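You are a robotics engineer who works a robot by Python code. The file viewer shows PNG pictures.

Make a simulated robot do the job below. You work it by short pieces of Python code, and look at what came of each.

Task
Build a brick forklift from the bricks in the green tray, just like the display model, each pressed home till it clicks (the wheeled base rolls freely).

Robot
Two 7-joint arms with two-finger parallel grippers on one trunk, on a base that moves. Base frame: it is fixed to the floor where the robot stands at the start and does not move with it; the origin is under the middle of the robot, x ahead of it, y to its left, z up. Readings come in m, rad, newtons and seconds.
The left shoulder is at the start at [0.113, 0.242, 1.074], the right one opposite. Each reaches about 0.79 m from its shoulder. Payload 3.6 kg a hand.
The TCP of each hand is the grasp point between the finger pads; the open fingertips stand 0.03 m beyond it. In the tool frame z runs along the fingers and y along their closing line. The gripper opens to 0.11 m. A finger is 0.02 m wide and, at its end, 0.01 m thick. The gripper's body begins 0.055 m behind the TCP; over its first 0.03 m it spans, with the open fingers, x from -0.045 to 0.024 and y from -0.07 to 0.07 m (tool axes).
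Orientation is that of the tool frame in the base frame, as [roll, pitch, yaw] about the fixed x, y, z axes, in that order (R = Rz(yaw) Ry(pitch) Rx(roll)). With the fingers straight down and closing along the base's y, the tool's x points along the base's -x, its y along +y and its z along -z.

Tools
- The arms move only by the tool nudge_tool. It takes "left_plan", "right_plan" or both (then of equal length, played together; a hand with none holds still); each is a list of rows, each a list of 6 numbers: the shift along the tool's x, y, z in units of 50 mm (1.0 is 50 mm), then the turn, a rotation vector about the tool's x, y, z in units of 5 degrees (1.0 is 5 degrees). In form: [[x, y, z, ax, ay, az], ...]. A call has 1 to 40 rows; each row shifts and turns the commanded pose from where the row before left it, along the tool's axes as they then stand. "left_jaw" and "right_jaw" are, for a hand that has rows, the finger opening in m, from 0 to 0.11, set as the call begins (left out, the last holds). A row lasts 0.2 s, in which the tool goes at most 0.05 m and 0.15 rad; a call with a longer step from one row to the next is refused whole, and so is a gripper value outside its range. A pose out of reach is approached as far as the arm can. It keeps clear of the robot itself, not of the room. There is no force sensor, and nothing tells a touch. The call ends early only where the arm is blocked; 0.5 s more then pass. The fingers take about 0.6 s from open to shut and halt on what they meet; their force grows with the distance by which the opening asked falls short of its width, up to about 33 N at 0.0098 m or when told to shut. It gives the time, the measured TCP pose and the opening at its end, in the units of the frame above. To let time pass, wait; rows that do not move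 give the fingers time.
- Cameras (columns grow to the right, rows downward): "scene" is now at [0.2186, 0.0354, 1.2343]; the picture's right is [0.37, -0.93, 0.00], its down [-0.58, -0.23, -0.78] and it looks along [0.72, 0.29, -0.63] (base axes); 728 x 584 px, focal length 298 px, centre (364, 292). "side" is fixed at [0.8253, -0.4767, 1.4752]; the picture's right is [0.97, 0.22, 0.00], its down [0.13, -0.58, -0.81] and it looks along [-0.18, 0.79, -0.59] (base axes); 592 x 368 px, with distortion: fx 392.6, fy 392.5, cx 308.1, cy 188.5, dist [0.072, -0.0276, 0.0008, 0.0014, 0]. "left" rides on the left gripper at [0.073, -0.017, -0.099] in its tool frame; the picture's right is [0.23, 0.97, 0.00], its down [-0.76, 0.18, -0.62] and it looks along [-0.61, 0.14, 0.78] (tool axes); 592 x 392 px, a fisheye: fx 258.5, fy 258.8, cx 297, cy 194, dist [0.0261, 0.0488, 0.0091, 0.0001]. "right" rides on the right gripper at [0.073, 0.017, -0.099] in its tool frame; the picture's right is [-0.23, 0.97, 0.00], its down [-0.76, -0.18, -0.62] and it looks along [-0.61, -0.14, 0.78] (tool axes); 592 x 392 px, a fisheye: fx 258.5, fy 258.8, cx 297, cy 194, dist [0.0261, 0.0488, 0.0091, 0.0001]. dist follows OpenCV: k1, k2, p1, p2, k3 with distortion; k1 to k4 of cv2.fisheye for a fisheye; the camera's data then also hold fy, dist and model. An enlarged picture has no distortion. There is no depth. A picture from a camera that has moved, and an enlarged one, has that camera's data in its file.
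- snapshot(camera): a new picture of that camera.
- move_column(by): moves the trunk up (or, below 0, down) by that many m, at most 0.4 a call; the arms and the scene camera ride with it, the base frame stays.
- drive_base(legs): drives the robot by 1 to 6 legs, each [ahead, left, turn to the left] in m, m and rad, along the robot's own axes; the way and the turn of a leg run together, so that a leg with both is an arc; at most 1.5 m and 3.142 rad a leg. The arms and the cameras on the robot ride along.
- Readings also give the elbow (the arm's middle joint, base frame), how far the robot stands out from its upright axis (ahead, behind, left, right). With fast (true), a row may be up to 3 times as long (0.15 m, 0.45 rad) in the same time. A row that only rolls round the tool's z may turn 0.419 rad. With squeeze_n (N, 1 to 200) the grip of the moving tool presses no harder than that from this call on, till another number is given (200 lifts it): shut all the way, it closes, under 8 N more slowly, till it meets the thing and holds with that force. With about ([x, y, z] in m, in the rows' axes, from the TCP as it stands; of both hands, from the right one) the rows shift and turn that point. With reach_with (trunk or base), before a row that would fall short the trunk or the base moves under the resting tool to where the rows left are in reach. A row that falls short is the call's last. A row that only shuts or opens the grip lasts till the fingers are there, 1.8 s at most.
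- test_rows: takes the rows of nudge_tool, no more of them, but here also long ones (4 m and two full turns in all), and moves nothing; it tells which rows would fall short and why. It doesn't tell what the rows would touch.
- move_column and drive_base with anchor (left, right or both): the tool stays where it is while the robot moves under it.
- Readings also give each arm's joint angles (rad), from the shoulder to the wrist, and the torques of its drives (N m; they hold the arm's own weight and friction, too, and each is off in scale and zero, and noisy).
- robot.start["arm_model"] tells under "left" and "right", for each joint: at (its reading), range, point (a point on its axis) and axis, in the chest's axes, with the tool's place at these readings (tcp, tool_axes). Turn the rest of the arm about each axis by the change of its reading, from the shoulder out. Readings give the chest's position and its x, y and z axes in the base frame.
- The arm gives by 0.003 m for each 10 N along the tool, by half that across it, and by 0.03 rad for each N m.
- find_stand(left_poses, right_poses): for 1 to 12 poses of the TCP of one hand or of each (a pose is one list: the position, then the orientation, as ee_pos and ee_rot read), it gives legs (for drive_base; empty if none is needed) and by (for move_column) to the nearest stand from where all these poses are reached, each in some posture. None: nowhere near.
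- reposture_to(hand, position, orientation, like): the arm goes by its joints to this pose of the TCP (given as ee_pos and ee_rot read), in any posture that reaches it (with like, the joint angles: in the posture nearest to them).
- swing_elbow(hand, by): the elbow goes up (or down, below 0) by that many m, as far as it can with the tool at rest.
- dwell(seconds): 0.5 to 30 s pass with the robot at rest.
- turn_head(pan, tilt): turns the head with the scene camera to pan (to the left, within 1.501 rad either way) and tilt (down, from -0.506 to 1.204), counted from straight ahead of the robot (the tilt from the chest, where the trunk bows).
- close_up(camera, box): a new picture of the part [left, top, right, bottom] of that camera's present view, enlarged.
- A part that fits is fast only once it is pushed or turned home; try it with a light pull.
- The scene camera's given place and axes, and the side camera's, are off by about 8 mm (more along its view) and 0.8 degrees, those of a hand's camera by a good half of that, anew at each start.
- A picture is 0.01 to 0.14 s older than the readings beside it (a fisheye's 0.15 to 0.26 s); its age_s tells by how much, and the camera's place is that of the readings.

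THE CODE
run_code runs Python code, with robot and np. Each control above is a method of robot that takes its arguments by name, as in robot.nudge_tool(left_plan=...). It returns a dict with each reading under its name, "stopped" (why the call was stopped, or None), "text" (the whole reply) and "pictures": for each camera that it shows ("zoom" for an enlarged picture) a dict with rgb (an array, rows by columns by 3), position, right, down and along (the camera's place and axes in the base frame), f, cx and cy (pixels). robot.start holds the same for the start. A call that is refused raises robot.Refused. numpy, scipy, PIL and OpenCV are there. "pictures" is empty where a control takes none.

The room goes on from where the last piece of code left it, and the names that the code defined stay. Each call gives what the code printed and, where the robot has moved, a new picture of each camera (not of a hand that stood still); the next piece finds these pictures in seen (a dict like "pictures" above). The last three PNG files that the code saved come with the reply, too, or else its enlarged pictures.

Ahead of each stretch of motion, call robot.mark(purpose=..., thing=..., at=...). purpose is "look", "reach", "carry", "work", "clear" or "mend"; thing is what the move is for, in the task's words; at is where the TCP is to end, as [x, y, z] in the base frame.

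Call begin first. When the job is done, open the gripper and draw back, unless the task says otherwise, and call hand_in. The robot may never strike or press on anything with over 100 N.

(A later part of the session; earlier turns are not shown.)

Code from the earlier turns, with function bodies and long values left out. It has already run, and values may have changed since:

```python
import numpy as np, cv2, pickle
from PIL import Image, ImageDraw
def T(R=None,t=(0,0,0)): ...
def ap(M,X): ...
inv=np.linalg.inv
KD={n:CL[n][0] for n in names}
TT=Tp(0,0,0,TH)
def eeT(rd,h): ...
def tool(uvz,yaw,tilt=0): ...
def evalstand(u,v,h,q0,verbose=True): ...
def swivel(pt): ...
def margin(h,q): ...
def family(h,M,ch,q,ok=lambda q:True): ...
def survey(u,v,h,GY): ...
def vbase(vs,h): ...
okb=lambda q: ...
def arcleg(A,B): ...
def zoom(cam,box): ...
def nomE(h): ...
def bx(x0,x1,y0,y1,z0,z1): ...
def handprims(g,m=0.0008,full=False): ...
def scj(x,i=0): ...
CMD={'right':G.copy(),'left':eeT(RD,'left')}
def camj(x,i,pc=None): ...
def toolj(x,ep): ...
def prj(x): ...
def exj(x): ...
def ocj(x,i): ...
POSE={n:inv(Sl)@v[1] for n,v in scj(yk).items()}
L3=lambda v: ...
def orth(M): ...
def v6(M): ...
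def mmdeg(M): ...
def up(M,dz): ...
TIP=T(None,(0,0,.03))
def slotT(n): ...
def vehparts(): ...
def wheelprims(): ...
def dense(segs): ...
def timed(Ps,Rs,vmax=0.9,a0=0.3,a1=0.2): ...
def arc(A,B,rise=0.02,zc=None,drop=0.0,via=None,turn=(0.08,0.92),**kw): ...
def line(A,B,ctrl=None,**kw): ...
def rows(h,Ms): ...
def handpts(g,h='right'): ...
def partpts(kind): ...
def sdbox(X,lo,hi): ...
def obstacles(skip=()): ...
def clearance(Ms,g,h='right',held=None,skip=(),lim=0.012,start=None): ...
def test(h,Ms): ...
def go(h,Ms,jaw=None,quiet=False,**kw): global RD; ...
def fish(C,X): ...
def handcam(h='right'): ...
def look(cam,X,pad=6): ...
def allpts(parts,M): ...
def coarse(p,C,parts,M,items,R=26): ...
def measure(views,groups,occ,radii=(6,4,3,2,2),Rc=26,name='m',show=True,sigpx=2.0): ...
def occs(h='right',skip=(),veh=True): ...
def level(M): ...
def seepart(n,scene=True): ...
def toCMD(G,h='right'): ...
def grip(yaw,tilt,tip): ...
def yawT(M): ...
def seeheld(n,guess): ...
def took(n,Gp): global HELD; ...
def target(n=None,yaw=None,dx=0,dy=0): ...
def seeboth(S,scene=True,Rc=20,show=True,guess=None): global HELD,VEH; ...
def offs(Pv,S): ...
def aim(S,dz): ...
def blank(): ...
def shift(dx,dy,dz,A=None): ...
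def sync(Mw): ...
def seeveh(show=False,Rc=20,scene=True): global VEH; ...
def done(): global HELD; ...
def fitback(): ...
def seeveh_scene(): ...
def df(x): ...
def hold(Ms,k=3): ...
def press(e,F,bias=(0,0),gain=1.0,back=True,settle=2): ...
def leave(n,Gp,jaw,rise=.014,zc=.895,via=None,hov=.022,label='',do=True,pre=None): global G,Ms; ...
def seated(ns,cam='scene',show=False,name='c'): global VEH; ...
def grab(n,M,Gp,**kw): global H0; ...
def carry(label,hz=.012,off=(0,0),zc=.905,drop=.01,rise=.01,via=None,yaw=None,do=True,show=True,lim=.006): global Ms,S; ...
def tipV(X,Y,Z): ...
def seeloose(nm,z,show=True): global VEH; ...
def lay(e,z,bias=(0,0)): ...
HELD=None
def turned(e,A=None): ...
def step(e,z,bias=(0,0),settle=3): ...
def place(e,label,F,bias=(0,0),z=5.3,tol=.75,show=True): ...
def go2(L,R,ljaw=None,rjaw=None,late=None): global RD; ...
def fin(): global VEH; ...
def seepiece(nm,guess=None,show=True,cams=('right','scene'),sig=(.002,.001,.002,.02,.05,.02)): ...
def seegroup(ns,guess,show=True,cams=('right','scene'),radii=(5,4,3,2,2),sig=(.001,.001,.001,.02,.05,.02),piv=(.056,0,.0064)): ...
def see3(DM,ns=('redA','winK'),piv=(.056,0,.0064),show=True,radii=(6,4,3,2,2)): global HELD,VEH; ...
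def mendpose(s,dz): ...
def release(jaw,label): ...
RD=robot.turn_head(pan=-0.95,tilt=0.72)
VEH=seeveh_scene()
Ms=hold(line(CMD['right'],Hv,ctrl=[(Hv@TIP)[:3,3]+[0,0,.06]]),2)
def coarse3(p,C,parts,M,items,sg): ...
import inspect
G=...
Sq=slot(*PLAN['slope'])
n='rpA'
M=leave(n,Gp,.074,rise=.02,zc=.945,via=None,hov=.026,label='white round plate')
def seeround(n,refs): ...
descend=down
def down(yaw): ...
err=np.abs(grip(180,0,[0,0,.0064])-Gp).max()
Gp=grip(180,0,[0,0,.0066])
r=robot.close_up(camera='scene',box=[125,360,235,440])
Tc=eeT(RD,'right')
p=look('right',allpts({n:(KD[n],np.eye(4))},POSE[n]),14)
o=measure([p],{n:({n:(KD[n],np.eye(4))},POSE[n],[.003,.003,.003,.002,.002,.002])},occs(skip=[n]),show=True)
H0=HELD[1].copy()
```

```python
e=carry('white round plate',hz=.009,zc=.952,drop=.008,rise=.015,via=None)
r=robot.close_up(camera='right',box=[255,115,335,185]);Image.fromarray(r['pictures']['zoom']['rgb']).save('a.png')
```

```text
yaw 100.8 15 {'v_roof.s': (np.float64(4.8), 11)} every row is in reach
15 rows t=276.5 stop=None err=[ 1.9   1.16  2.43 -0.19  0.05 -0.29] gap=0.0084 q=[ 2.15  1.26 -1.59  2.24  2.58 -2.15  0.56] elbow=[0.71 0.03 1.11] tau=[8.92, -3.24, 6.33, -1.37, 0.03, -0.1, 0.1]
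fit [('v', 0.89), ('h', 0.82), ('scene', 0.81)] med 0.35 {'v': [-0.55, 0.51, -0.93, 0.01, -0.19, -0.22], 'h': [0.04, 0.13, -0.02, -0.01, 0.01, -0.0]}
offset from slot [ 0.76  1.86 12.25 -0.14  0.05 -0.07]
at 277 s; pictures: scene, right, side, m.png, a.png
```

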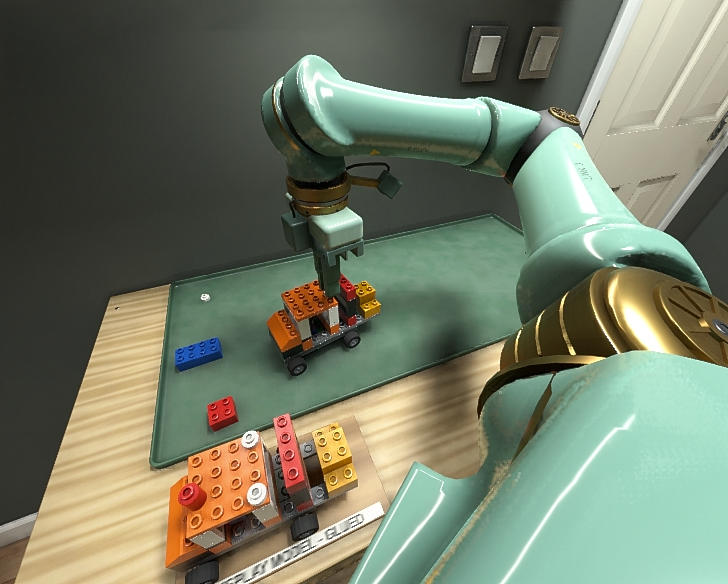

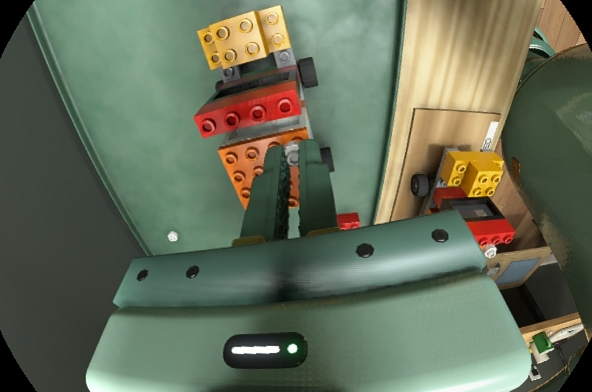

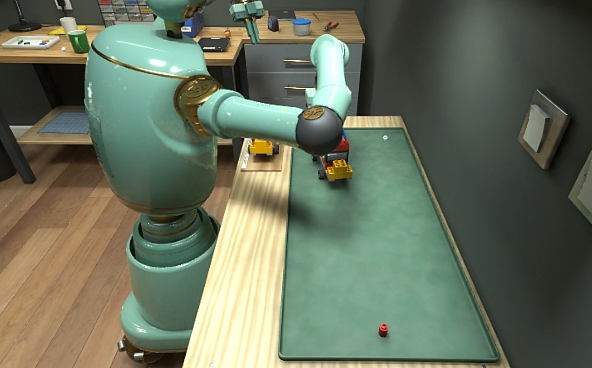

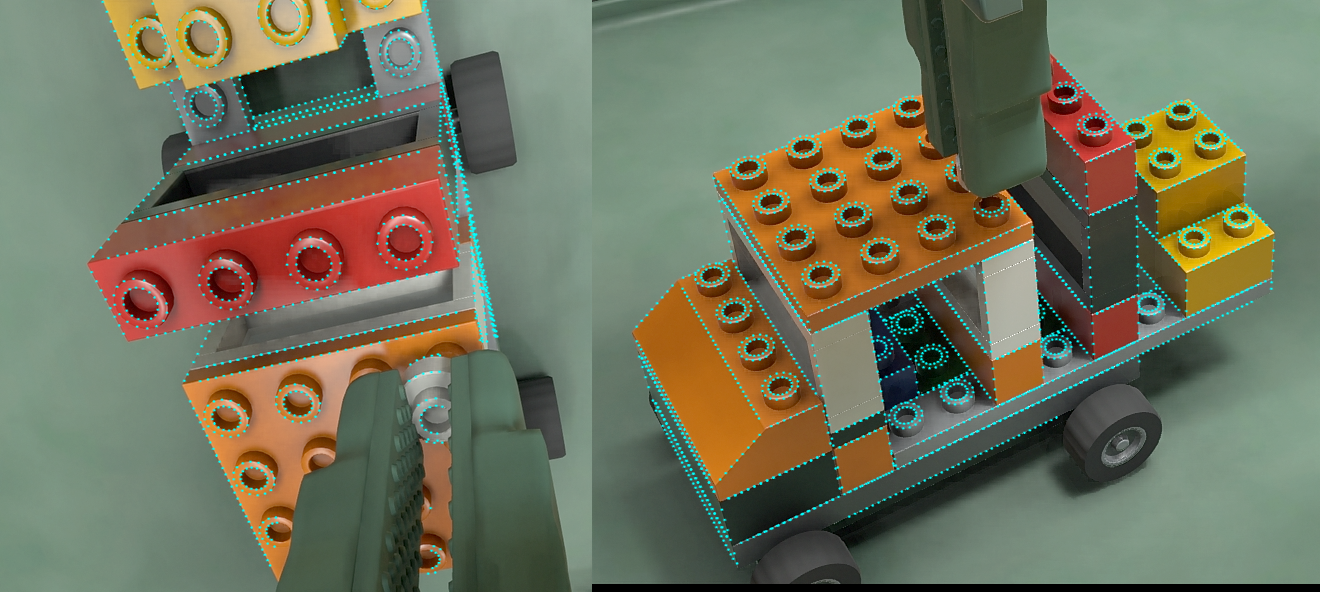

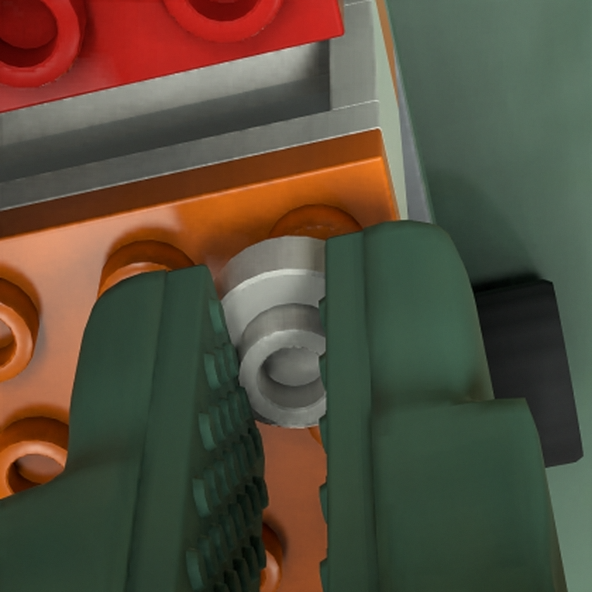

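```python
e=place(e,'white round plate',10,z=5.8)
```

```text
6 rows t=277.8 stop=None err=[ 1.41  0.5   3.98 -0.16 -0.   -0.29] gap=0.0085 q=[ 2.14  1.26 -1.59  2.26  2.55 -2.13  0.56] elbow=[0.71 0.03 1.11] tau=[8.57, -2.63, 6.07, -1.05, 0.06, -0.08, 0.08]
fit [('v', 0.87), ('h', 0.78), ('scene', 0.8)] med 0.35 {'v': [0.77, 0.1, 1.66, 0.04, -0.01, -0.01], 'h': [0.02, 0.14, 0.0, -0.01, 0.02, 0.0]}
offset from slot [-0.38 -0.7   5.74 -0.13  0.08 -0.06]
10 rows t=279.9 stop=None err=[ 2.18  0.05  2.92 -0.16 -0.   -0.29] gap=0.0084 q=[ 2.12  1.27 -1.59  2.26  2.52 -2.12  0.55] elbow=[0.71 0.03 1.11] tau=[7.14, -2.49, 4.95, -0.91, 0.08, -0.07, 0.07]
fit [('v', 0.88), ('h', 0.85), ('scene', 0.78)] med 0.35 {'v': [0.56, 0.29, -2.04, -0.08, -0.04, 0.02], 'h': [0.08, 0.03, -0.02, -0.0, 0.01, 0.0]}
offset from slot [ 0.15 -0.12 -0.09 -0.05  0.11 -0.08]
at 280 s; pictures: scene, right, side, m.png
```

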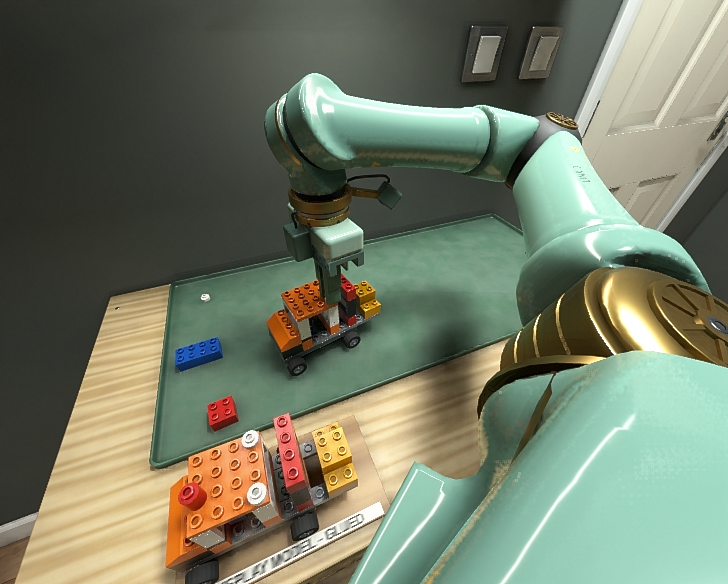

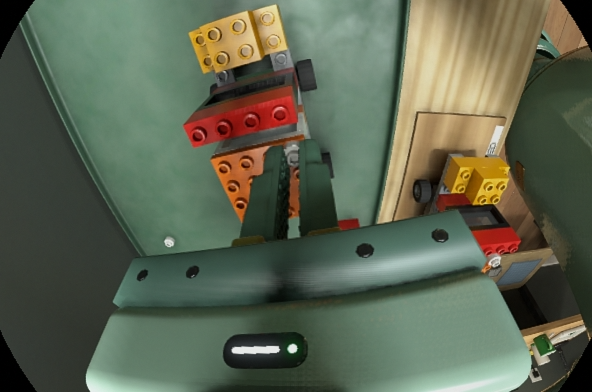

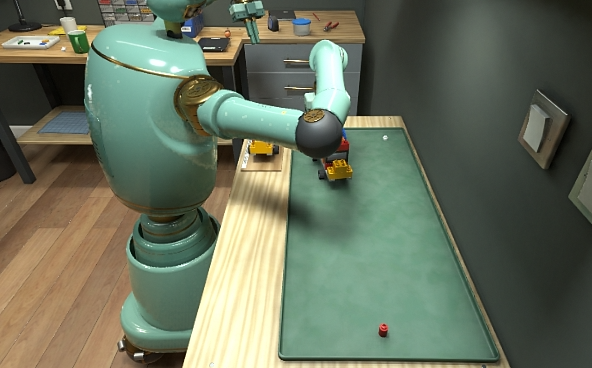

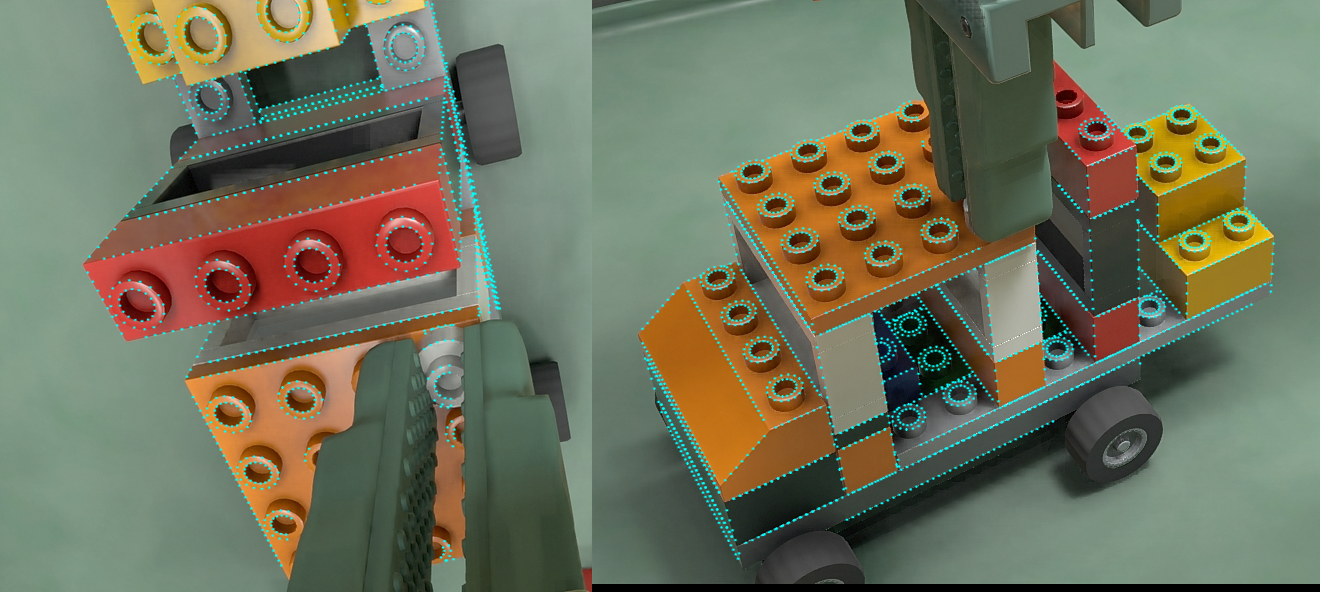

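```python
release(.022,'white round plate');fin()
n='rpB';Gp=grip(180,0,[0,0,.0066])
M=leave(n,Gp,.022,rise=.014,zc=.955,via=None,hov=.024,label='white round plate',do=False)
print(np.round([list(ap(inv(TT),(m@TIP)[:3,3]))+[yawT(m)] for m in Ms],3))
print({k:(round(float(v[0]),1),v[1]) for k,v in clearance(Ms+[G],.022,lim=.025).items()})
```

```text
gap 0.0226
yaw 100.5 14 {'v_roof.s': (np.float64(8.0), 0), 'v_rpA': (np.float64(6.2), 0), 'v_rpA.s': (np.float64(5.3), 0)} {'rpB': (np.float64(3.3), 1), 'rpB.s': (np.float64(6.3), 1), 'floor': (np.float64(6.6), 1)} every row is in reach
[[  0.739   0.31    0.937 100.8  ]
 [  0.75    0.32    0.951 100.8  ]
 [  0.776   0.346   0.954 100.78 ]
 [  0.808   0.377   0.955 100.734]
 [  0.839   0.407   0.955 100.677]
 [  0.871   0.438   0.955 100.617]
 [  0.902   0.469   0.95  100.561]
 [  0.929   0.495   0.932 100.518]
 [  0.942   0.508   0.902 100.503]
 [  0.946   0.511   0.877 100.503]
 [  0.947   0.512   0.861 100.503]
 [  0.947   0.512   0.854 100.503]
 [  0.947   0.512   0.854 100.503]
 [  0.947   0.512   0.854 100.503]]
{'rpB': (3.3, 14), 'rpB.s': (6.3, 14), 'v_winA': (18.6, 0), 'v_winA.s': (14.4, 0), 'v_winK': (23.8, 0), 'v_winK.s': (23.0, 0), 'v_redB': (14.9, 0), 'v_redB.s': (17.9, 0), 'v_roof': (12.2, 0), 'v_roof.s': (8.0, 0), 'v_rpA': (6.2, 0), 'v_rpA.s': (5.3, 0), 'floor': (6.6, 14)}
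at 281 s; pictures: scene, right, side
```

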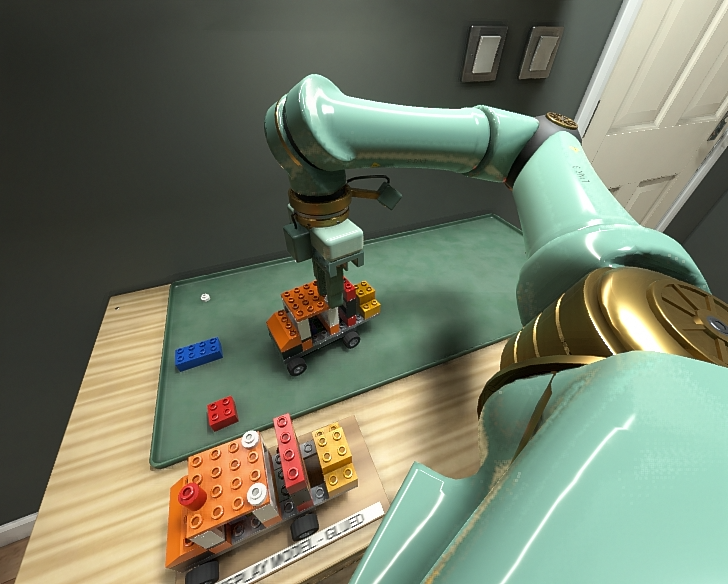

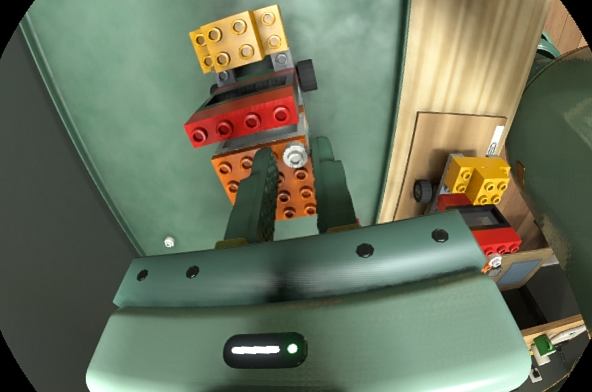

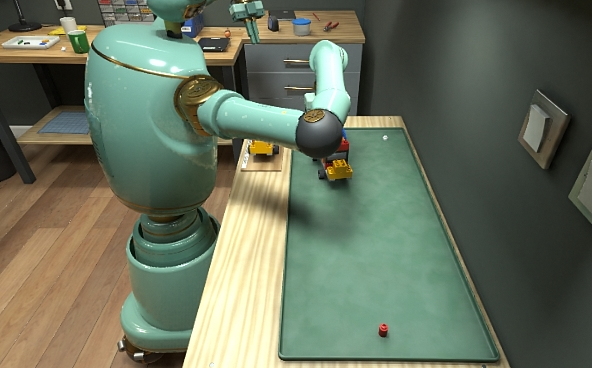

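```python
M=leave(n,Gp,.022,rise=.02,zc=.958,via=None,hov=.024,label='white round plate')
if M is not None:
    k='blue24';p=look('right',allpts({k:(KD[k],np.eye(4))},POSE[k]),8)
    try:
        o=measure([p],{k:({k:(KD[k],np.eye(4))},POSE[k],[.003,.003,.003,.002,.002,.02])},occs(skip=[k]),show=False)
        print(k,np.round(ap(inv(TT),o[k][:3,3]),4))
    except Exception as ex: print(ex)
    print(np.round(ap(inv(TT),M[:3,3]),4))
    _=seated(['rpA','roof'])
    Image.fromarray(_['rgb']).save('b.png')
```

```text
yaw 100.5 14 {'v_rpA': (np.float64(6.6), 0), 'v_rpA.s': (np.float64(5.5), 0)} {'rpB': (np.float64(3.3), 1), 'rpB.s': (np.float64(6.3), 1), 'floor': (np.float64(6.6), 1)} every row is in reach
14 rows t=283.6 stop=None err=[ 2.22  0.4   2.48 -0.22 -0.06  0.  ] gap=0.0226 q=[ 1.79  0.39 -1.44  0.82  2.12 -1.99 -0.12] elbow=[0.76 0.29 1.06] tau=[18.47, 0.38, 5.2, 1.06, -0.03, -0.02, 0.12]
fit [('p', 0.95)] med 0.43 {'p': [0.6, 0.78, -0.41, 0.0, -0.01, 0.0]}
moved by [-0.16 -1.37 -2.88  0.    0.   -0.  ]
fit [('blue24', 0.89)] med 0.21 {'blue24': [-0.0, 0.82, -0.9, 0.02, -0.02, -0.19]}
blue24 [0.7986 0.5198 0.8229]
[0.9476 0.5117 0.8234]
fit [('w', 0.82), ('v', 0.74)] med 0.34 {'w': [0.35, -0.28, -0.06, 0.01, -0.0, -0.0], 'v': [-0.33, 0.18, 1.22, 0.07, 0.09, -0.1]}
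rpA offset from slot [-0.02 -0.12  0.14  0.04 -0.2  -0.  ]
roof offset from slot [ 0.04 -0.1   0.01  0.01 -0.18  0.02]
veh [  0.7595   0.3387   0.8561 -79.1951]
at 284 s; pictures: scene, right, side, m.png, b.png
```

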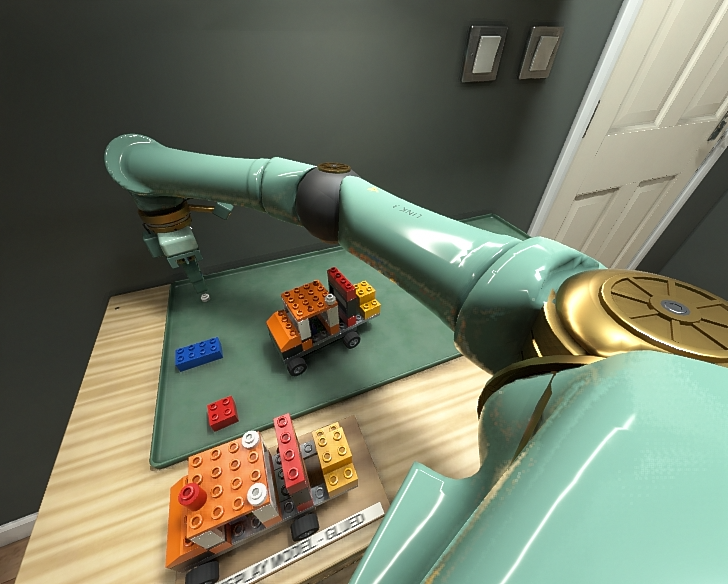

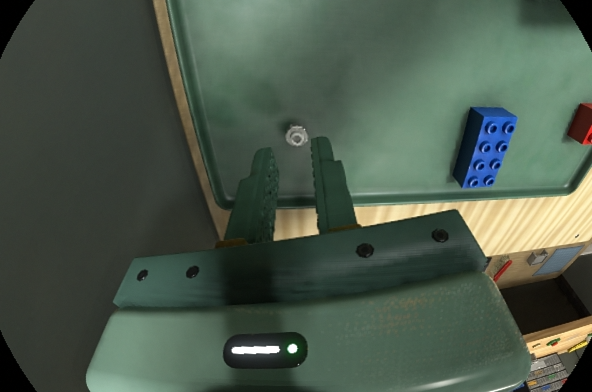

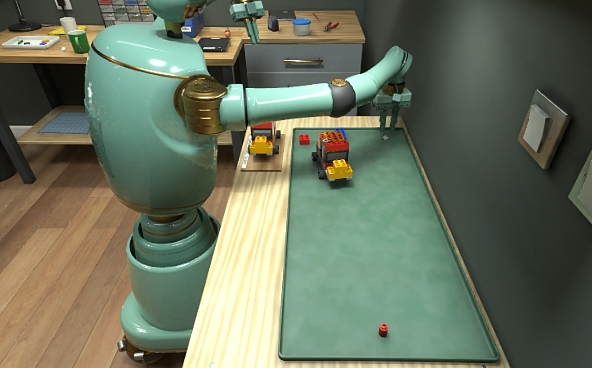

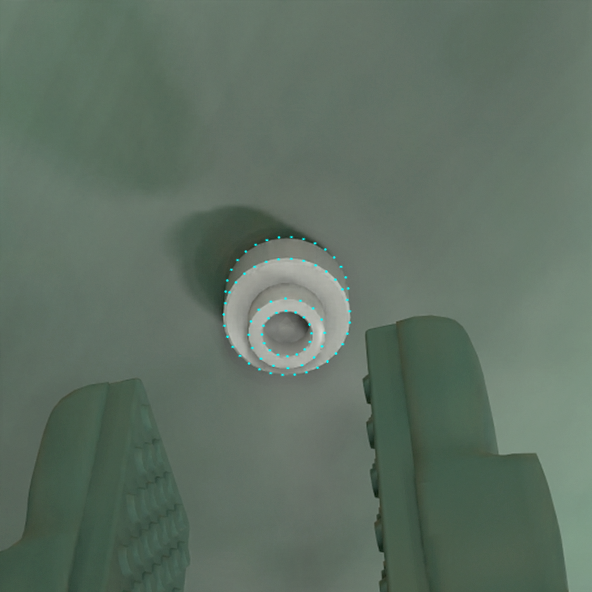

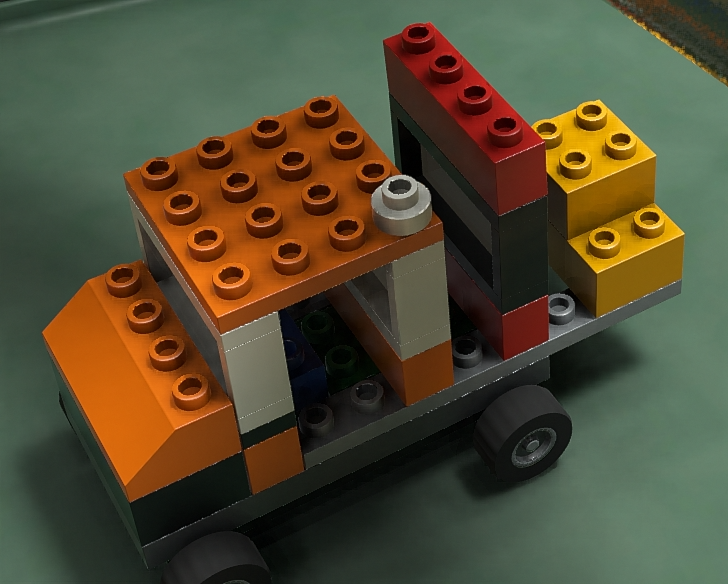

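```python
descend(n,M,Gp,.0135)
Tc=eeT(RD,'right')
p=look('right',allpts({n:(KD[n],np.eye(4))},POSE[n]),14)
o=measure([p],{n:({n:(KD[n],np.eye(4))},POSE[n],[.003,.003,.003,.002,.002,.002])},occs(skip=[n]),show=True)
q=(inv(Tc@TIP)@o[n])[:3,3]*1000;print(np.round(q,2))
if abs(q[0])<2 and abs(q[1])<1.6 and 5.8<q[2]<7.5:
    go('right',[CMD['right']]*2,jaw=0,squeeze_n=18);took(n,Gp);H0=HELD[1].copy();print(np.round(H0,4))
    e=carry('white round plate',hz=.009,zc=.954,drop=.008,rise=.015,via=None,do=False)
    print(np.round([list(ap(inv(VEH),(m@HELD[1])[:3,3])*1000)+[yawT(m)] for m in Ms],1))
    print({k:(round(float(v[0]),1),v[1]) for k,v in clearance(Ms,RD['right_finger_gap'],held=HELD,lim=.02).items()})
```

```text
7 rows t=285.1 stop=None err=[ 2.31  0.54  2.86 -0.34  0.36  0.07] gap=0.0135 q=[ 1.74  0.39 -1.44  0.8   2.08 -1.94 -0.16] elbow=[0.76 0.29 1.05] tau=[17.65, 0.33, 4.63, 1.04, 0.13, -0.04, 0.15]
fit [('rpB', 0.75)] med 0.34 {'rpB': [-0.94, 0.24, -0.9, -0.0, 0.0, 0.0]}
[-0.71 -0.38  7.89]
at 285 s; pictures: scene, right, side, m.png
```

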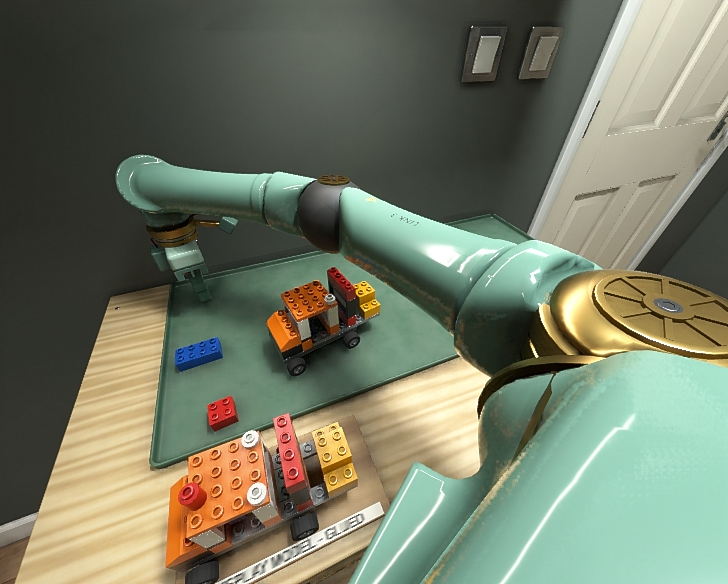

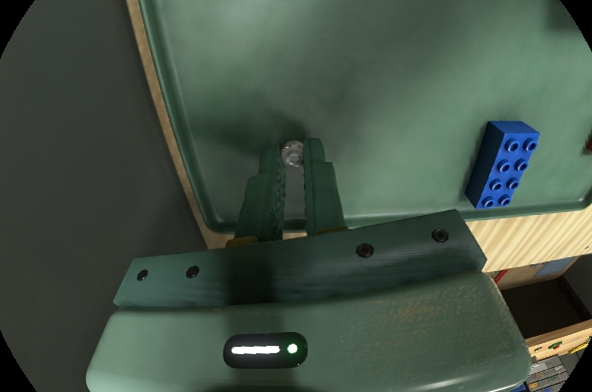

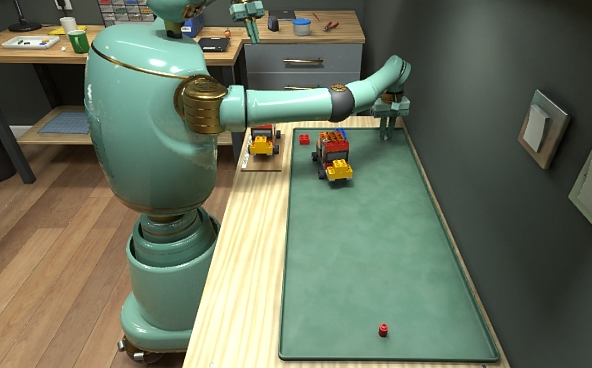

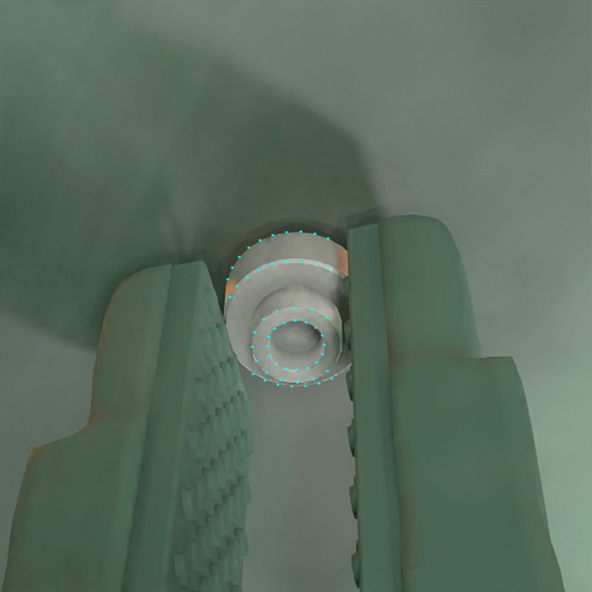

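```python
k='blue24';p=look('right',allpts({k:(KD[k],np.eye(4))},POSE[k]),8)
o2=measure([p],{k:({k:(KD[k],np.eye(4))},POSE[k],[.003,.003,.003,.002,.002,.02])},occs(skip=[k]),show=False)
print('tip over floor',round(((Tc@TIP)[2,3]-o2[k][2,3])*1000,2))
```

```text
fit [('blue24', 0.88)] med 0.23 {'blue24': [-0.03, 0.74, -0.79, 0.02, -0.01, -0.07]}
tip over floor 7.37
at 285 s; pictures: 761_zoom.png
```

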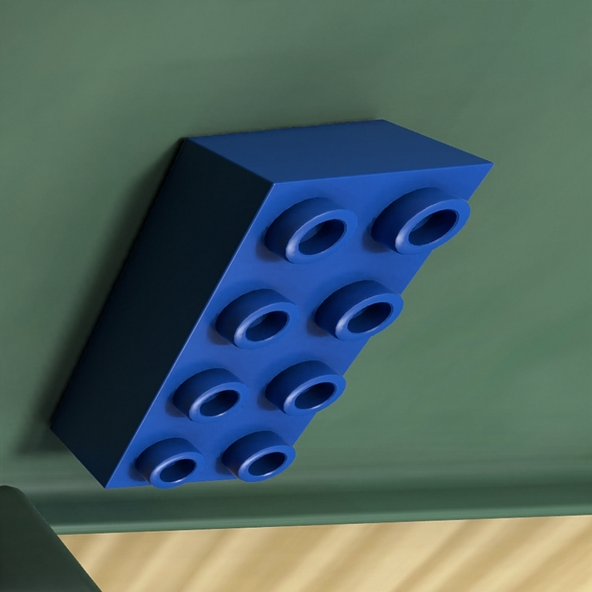

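```python
go('right',hold([T(None,(0,0,-.001))@CMD['right']],1),quiet=True)
go('right',[CMD['right']]*2,jaw=0,squeeze_n=18);took(n,Gp);H0=HELD[1].copy();print(np.round(H0,4))
e=carry('white round plate',hz=.009,zc=.954,drop=.008,rise=.015,via=None,do=False)
print(np.round([list(ap(inv(VEH),(m@HELD[1])[:3,3])*1000)+[yawT(m)] for m in Ms],1))
print({k:(round(float(v[0]),1),v[1]) for k,v in clearance(Ms,RD['right_finger_gap'],held=HELD,lim=.02).items()})
```

```text
2 rows t=286.5 stop=None err=[ 2.21  0.44  3.86 -0.05  0.12 -0.05] gap=0.0084 q=[ 1.74  0.39 -1.44  0.82  2.07 -1.93 -0.15] elbow=[0.76 0.29 1.05] tau=[16.54, 1.03, 4.22, 0.62, -0.18, -0.18, 0.1]
fit [('h', 0.76)] med 0.29 {'h': [-0.11, 0.11, 0.05, -0.03, -0.0, 0.0]}
in hand off [-0.11  0.11  0.05 -0.03 -0.    0.  ]
[[ 1.      0.     -0.     -0.0001]
 [-0.     -1.     -0.0004 -0.0001]
 [-0.      0.0004 -1.      0.0366]
 [ 0.      0.      0.      1.    ]]
yaw 100.8 15 {'v_roof.s': (np.float64(4.8), 11)} every row is in reach
NOT MOVED
[[-135.6  215.1  -27.9  100.5]
 [-135.4  214.9   -6.   100.5]
 [-132.9  211.9   29.5  100.5]
 [-122.7  199.6   69.1  100.5]
 [ -99.9  172.3   92.2  100.6]
 [ -72.5  139.5   97.2  100.6]
 [ -44.8  106.4   97.4  100.7]
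 [ -18.3   74.6   97.1  100.8]
 [   2.8   49.3   96.1  100.8]
 [  17.9   31.3   93.3  100.8]
 [  24.    24.    84.8  100.8]
 [  24.    24.    79.4  100.8]
 [  24.    24.    79.4  100.8]
 [  24.    24.    79.4  100.8]
 [  24.    24.    79.4  100.8]]
{'v_winA': (15.4, 11), 'v_winA.s': (11.2, 11), 'v_redB': (14.4, 11), 'v_redB.s': (17.1, 11), 'v_roof': (9.0, 11), 'v_roof.s': (4.8, 11), 'floor': (4.3, 0)}
at 287 s; pictures: scene, right, side, 764_zoom.png
```

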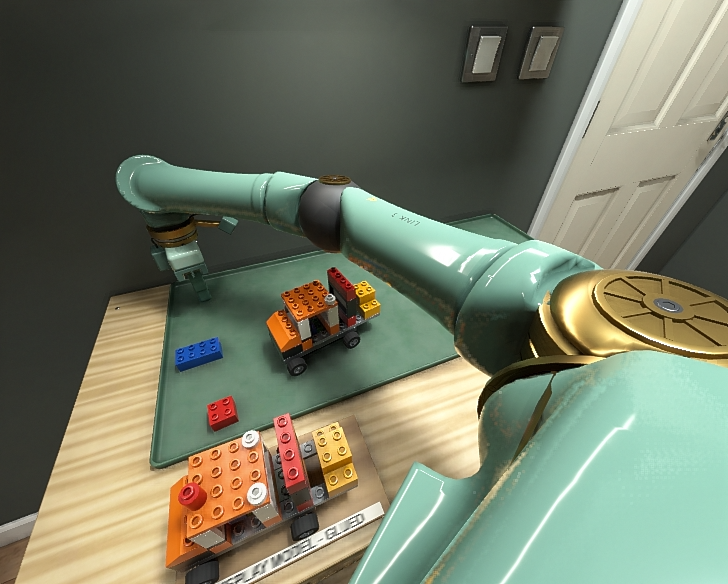

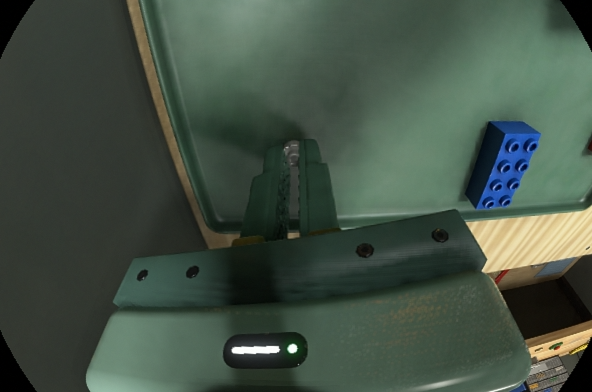

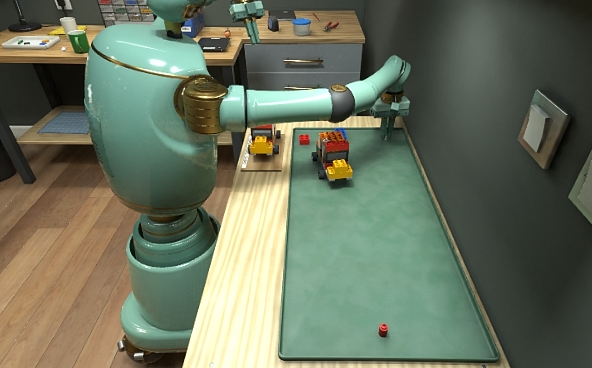

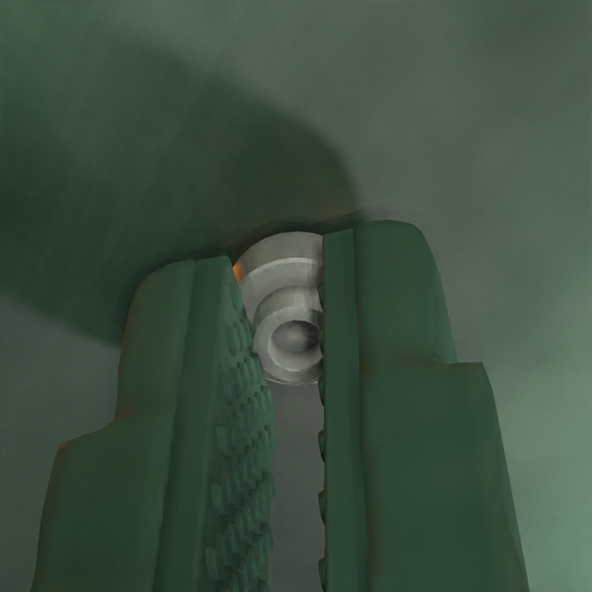

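```python
e=carry('white round plate',hz=.009,zc=.954,drop=.008,rise=.015,via=None)
```

```text
yaw 100.8 15 {'v_roof.s': (np.float64(4.8), 11)} every row is in reach
15 rows t=289.6 stop=None err=[ 2.24 -0.63  1.65 -0.24  0.27 -0.12] gap=0.0084 q=[ 2.05  1.2  -1.52  2.06  2.55 -2.2   0.47] elbow=[0.72 0.04 1.11] tau=[10.32, -2.69, 6.61, -1.02, 0.03, -0.04, 0.07]
fit [('v', 0.87), ('h', 0.82), ('scene', 0.82)] med 0.34 {'v': [0.51, 0.79, -1.6, 0.05, -0.04, 0.05], 'h': [0.14, -0.16, -0.09, 0.0, 0.02, 0.0]}
offset from slot [ 1.25  0.68 12.13 -0.39 -0.06 -0.17]
at 290 s; pictures: scene, right, side, m.png
```

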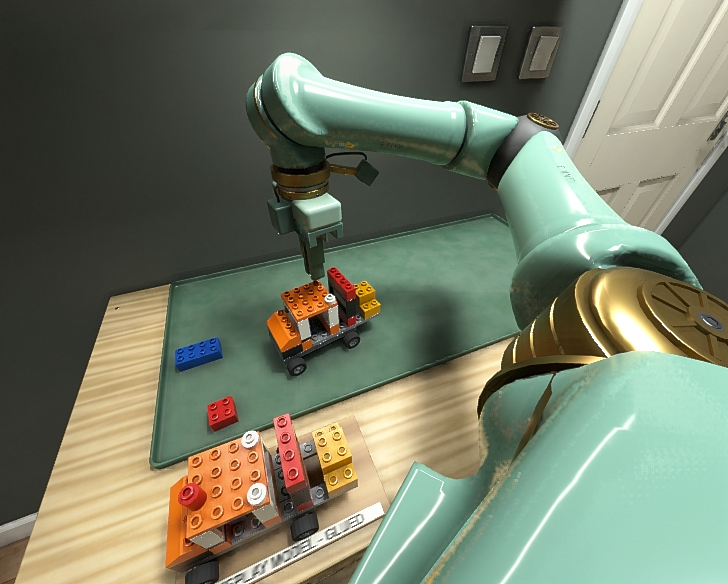

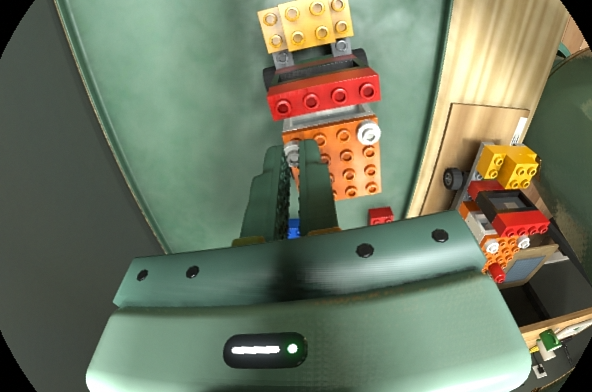

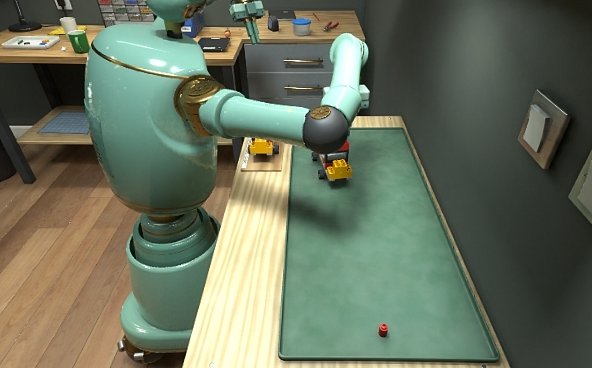

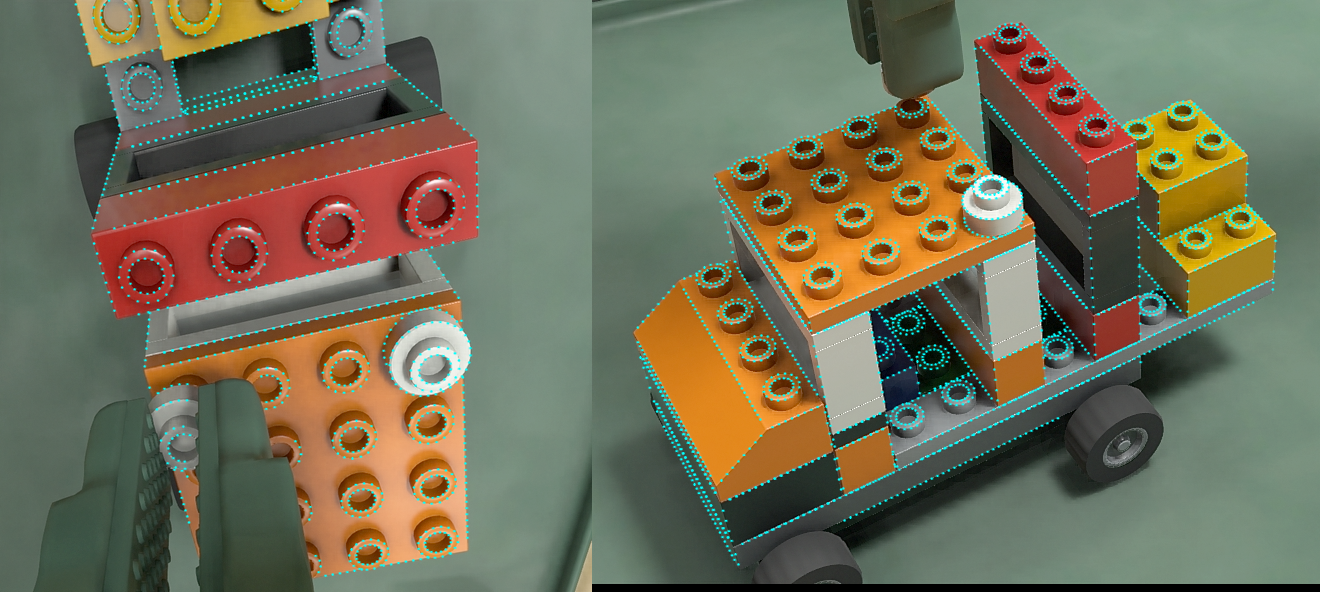

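```python
e=place(e,'white round plate',10,z=5.8)
```

```text
6 rows t=290.9 stop=None err=[ 2.76 -0.2   2.58 -0.24  0.27 -0.12] gap=0.0084 q=[ 2.03  1.2  -1.51  2.07  2.52 -2.18  0.46] elbow=[0.73 0.04 1.11] tau=[10.21, -1.57, 7.01, -0.76, 0.04, -0.09, 0.06]
fit [('v', 0.86), ('h', 0.82), ('scene', 0.83)] med 0.35 {'v': [-0.55, 0.31, 1.06, 0.03, -0.03, -0.01], 'h': [0.14, -0.17, -0.09, 0.0, 0.02, 0.0]}
offset from slot [ 0.4   0.37  5.63 -0.42 -0.03 -0.16]
10 rows t=293.0 stop=None err=[ 1.86  0.12  3.11 -0.09  0.21 -0.12] gap=0.0084 q=[ 2.02  1.2  -1.51  2.08  2.5  -2.16  0.45] elbow=[0.72 0.04 1.1 ] tau=[8.72, -1.7, 5.79, -0.68, 0.07, -0.06, 0.09]
fit [('v', 0.88), ('h', 0.83), ('scene', 0.82)] med 0.35 {'v': [-0.95, -0.53, -0.63, -0.01, 0.04, 0.05], 'h': [0.15, -0.08, -0.07, -0.0, 0.01, -0.0]}
offset from slot [ 0.27  0.03  0.21 -0.3   0.03 -0.21]
at 293 s; pictures: scene, right, side, m.png
```

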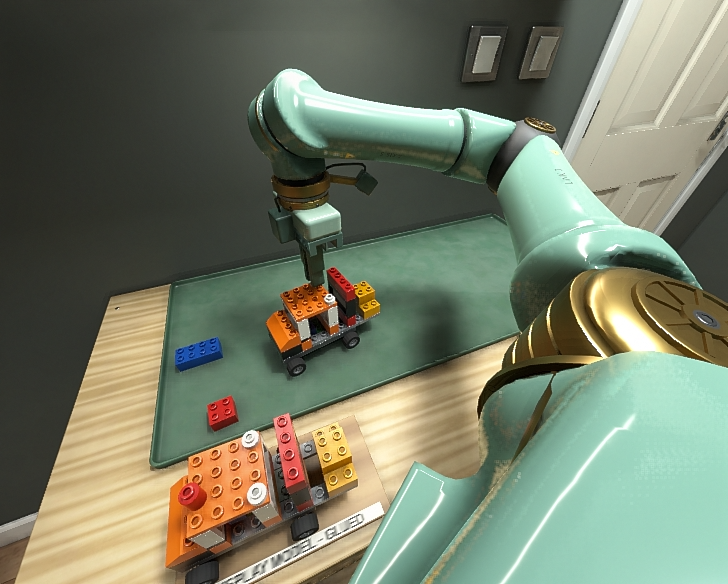

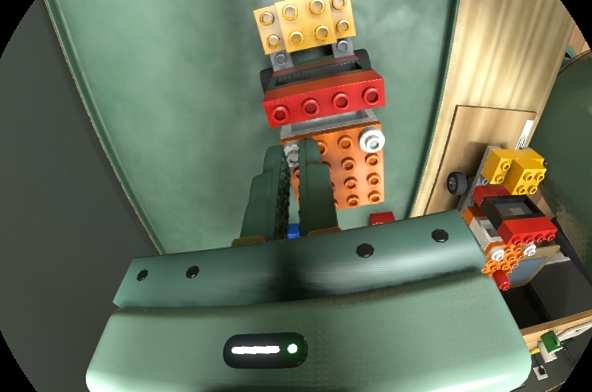

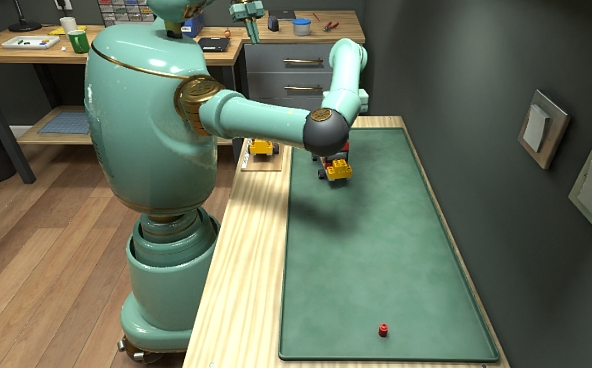

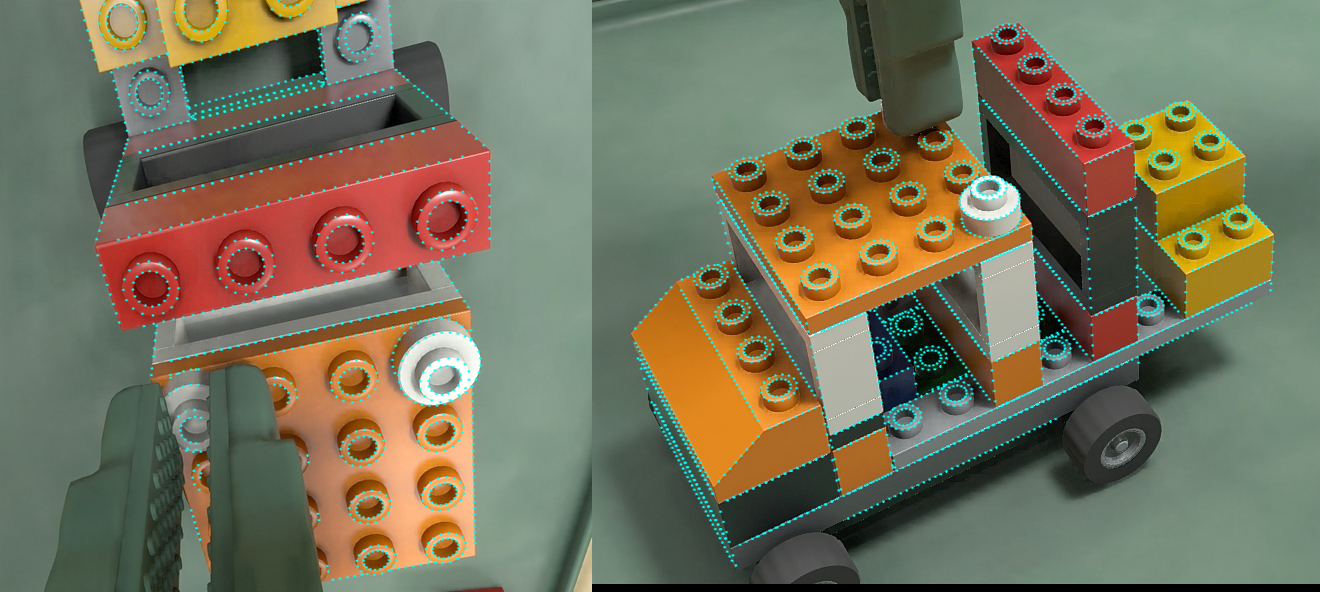

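```python
release(.030,'white round plate');fin()
n='rb'
for y in [180,150]:
    Gp=grip(y,0,[0,0,.008])
    M=leave(n,Gp,.030,rise=.025,zc=.972,via=None,hov=.028,label='red round brick',do=False)
    print(np.round([list(ap(inv(TT),(m@TIP)[:3,3]))+[yawT(m)] for m in Ms],3))
    print({k:(round(float(v[0]),1),v[1]) for k,v in clearance(Ms+[G],.030,lim=.025).items()})
```

```text
gap 0.0306
yaw 100.5 20 {'v_rpB': (np.float64(8.0), 0)} {'rb': (np.float64(7.2), 1)} every row is in reach
[[  0.786   0.321   0.938 100.8  ]
 [  0.787   0.318   0.959 100.8  ]
 [  0.79    0.283   0.967 100.8  ]
 [  0.793   0.239   0.97  100.784]
 [  0.797   0.196   0.971 100.762]
 [  0.801   0.153   0.972 100.735]
 [  0.805   0.11    0.972 100.704]
 [  0.808   0.067   0.972 100.672]
 [  0.812   0.023   0.972 100.638]
 [  0.816  -0.02    0.971 100.605]
 [  0.819  -0.063   0.97  100.574]
 [  0.823  -0.106   0.965 100.546]
 [  0.827  -0.148   0.955 100.522]
 [  0.83   -0.184   0.934 100.505]
 [  0.832  -0.203   0.906 100.503]
 [  0.832  -0.21    0.882 100.503]
 [  0.832  -0.211   0.866 100.503]
 [  0.832  -0.211   0.86  100.503]
 [  0.832  -0.211   0.86  100.503]
 [  0.832  -0.211   0.86  100.503]]
{'rb': (7.2, 20), 'rb.s': (10.2, 20), 'v_winA': (18.9, 0), 'v_winA.s': (14.7, 0), 'v_winK': (23.9, 0), 'v_winK.s': (22.9, 0), 'v_redB': (14.6, 0), 'v_redB.s': (16.7, 1), 'v_roof': (12.5, 0), 'v_roof.s': (8.3, 0), 'v_rpA': (14.4, 0), 'v_rpA.s': (16.2, 0), 'v_rpB': (8.0, 0), 'v_rpB.s': (8.3, 0), 'floor': (8.0, 20)}
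yaw 70.5 20 {'v_rpB': (np.float64(8.0), 0)} {'rb': (np.float64(4.9), 1)} every row is in reach
[[  0.786   0.321   0.938 100.8  ]
 [  0.787   0.318   0.959 100.8  ]
 [  0.79    0.283   0.967 100.8  ]
 [  0.793   0.239   0.97   99.213]
 [  0.797   0.196   0.971  96.911]
 [  0.801   0.153   0.972  94.136]
 [  0.805   0.11    0.972  91.021]
 [  0.808   0.067   0.972  87.695]
 [  0.812   0.023   0.972  84.29 ]
 [  0.816  -0.02    0.971  80.928]
 [  0.819  -0.063   0.97   77.729]
 [  0.823  -0.106   0.965  74.82 ]
 [  0.827  -0.148   0.955  72.36 ]
 [  0.83   -0.184   0.934  70.626]
 [  0.832  -0.203   0.906  70.503]
 [  0.832  -0.21    0.882  70.503]
 [  0.832  -0.211   0.866  70.503]
 [  0.832  -0.211   0.86   70.503]
 [  0.832  -0.211   0.86   70.503]
 [  0.832  -0.211   0.86   70.503]]
{'rb': (4.9, 20), 'rb.s': (8.7, 20), 'v_winA': (18.9, 0), 'v_winA.s': (14.7, 0), 'v_winK': (23.9, 0), 'v_winK.s': (22.9, 0), 'v_redB': (14.6, 0), 'v_redB.s': (16.7, 1), 'v_roof': (12.5, 0), 'v_roof.s': (8.3, 0), 'v_rpA': (14.4, 0), 'v_rpA.s': (16.2, 0), 'v_rpB': (8.0, 0), 'v_rpB.s': (8.3, 0), 'floor': (8.0, 20)}
at 294 s; pictures: scene, right, side
```

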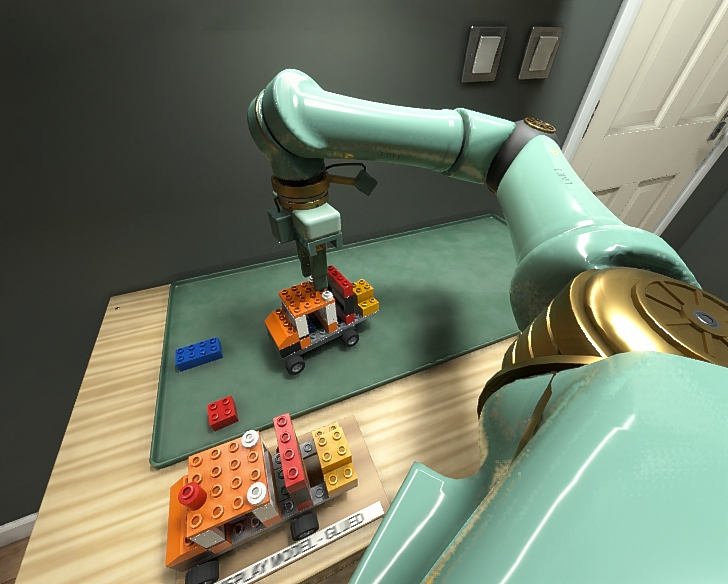

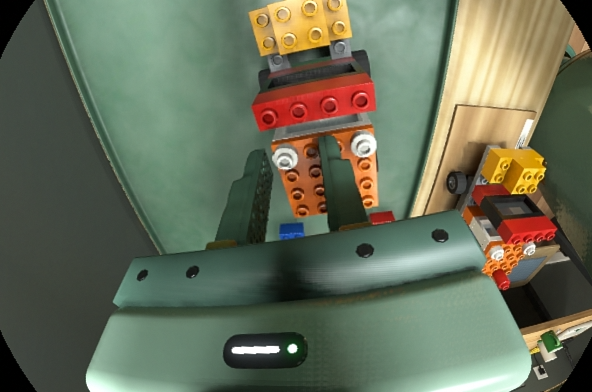

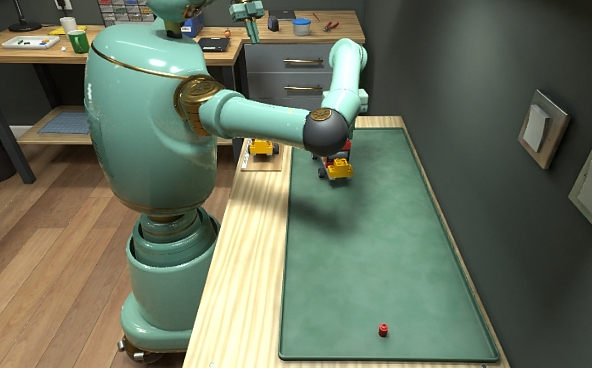

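```python
vp=vehparts();V0=VEH.copy()
p1=look('right',allpts({k:vp[k] for k in ['roof','redB','yel22']},VEH),10)
p2=look('scene',allpts(vp,VEH),10)
for pp,nm in [(p1,'a'),(p2,'b')]:
    o=measure([pp],{'v':(vp,V0,[.006,.006,.004,.06,.03,.05])},occs(veh=False),show=True,name=nm)
    print(mmdeg(inv(V0)@o['v']))
Tc=eeT(RD,'right');print(np.round(ap(inv(V0),(Tc@TIP)[:3,3])*1000,1),np.round(ap(inv(V0),(CMD['right']@TIP)[:3,3])*1000,1),RD['right_joint_torques'] if 'right_joint_torques' in RD else [k for k in RD])
```

```text
fit [('v', 0.6)] med 0.32 {'v': [-0.46, 0.08, 3.27, -2.85, -0.18, -0.27]}
[-0.46  0.08  3.27 -2.85 -0.18 -0.27]
fit [('v', 0.63)] med 0.35 {'v': [-0.14, 0.52, 3.44, -2.76, 0.12, -0.23]}
[-0.14  0.52  3.44 -2.76  0.12 -0.23]
[23.7 21.9 78.7] [23.7 21.8 74.3] ['stopped', 'text', 'time_s', 'left_ee_pos', 'left_ee_rot', 'left_finger_gap', 'left_joint angles', 'left_joint torques', 'left_elbow', 'right_ee_pos', 'right_ee_rot', 'right_finger_gap', 'right_joint angles', 'right_joint torques', 'right_elbow', "right joints allow a turn about the tool's z of", 'trunk travel left (down, up)', 'robot x, y, heading', 'stands out', 'chest position', 'chest axes', 'head pan, tilt', 'pictures']
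at 294 s; pictures: a.png, b.png
```

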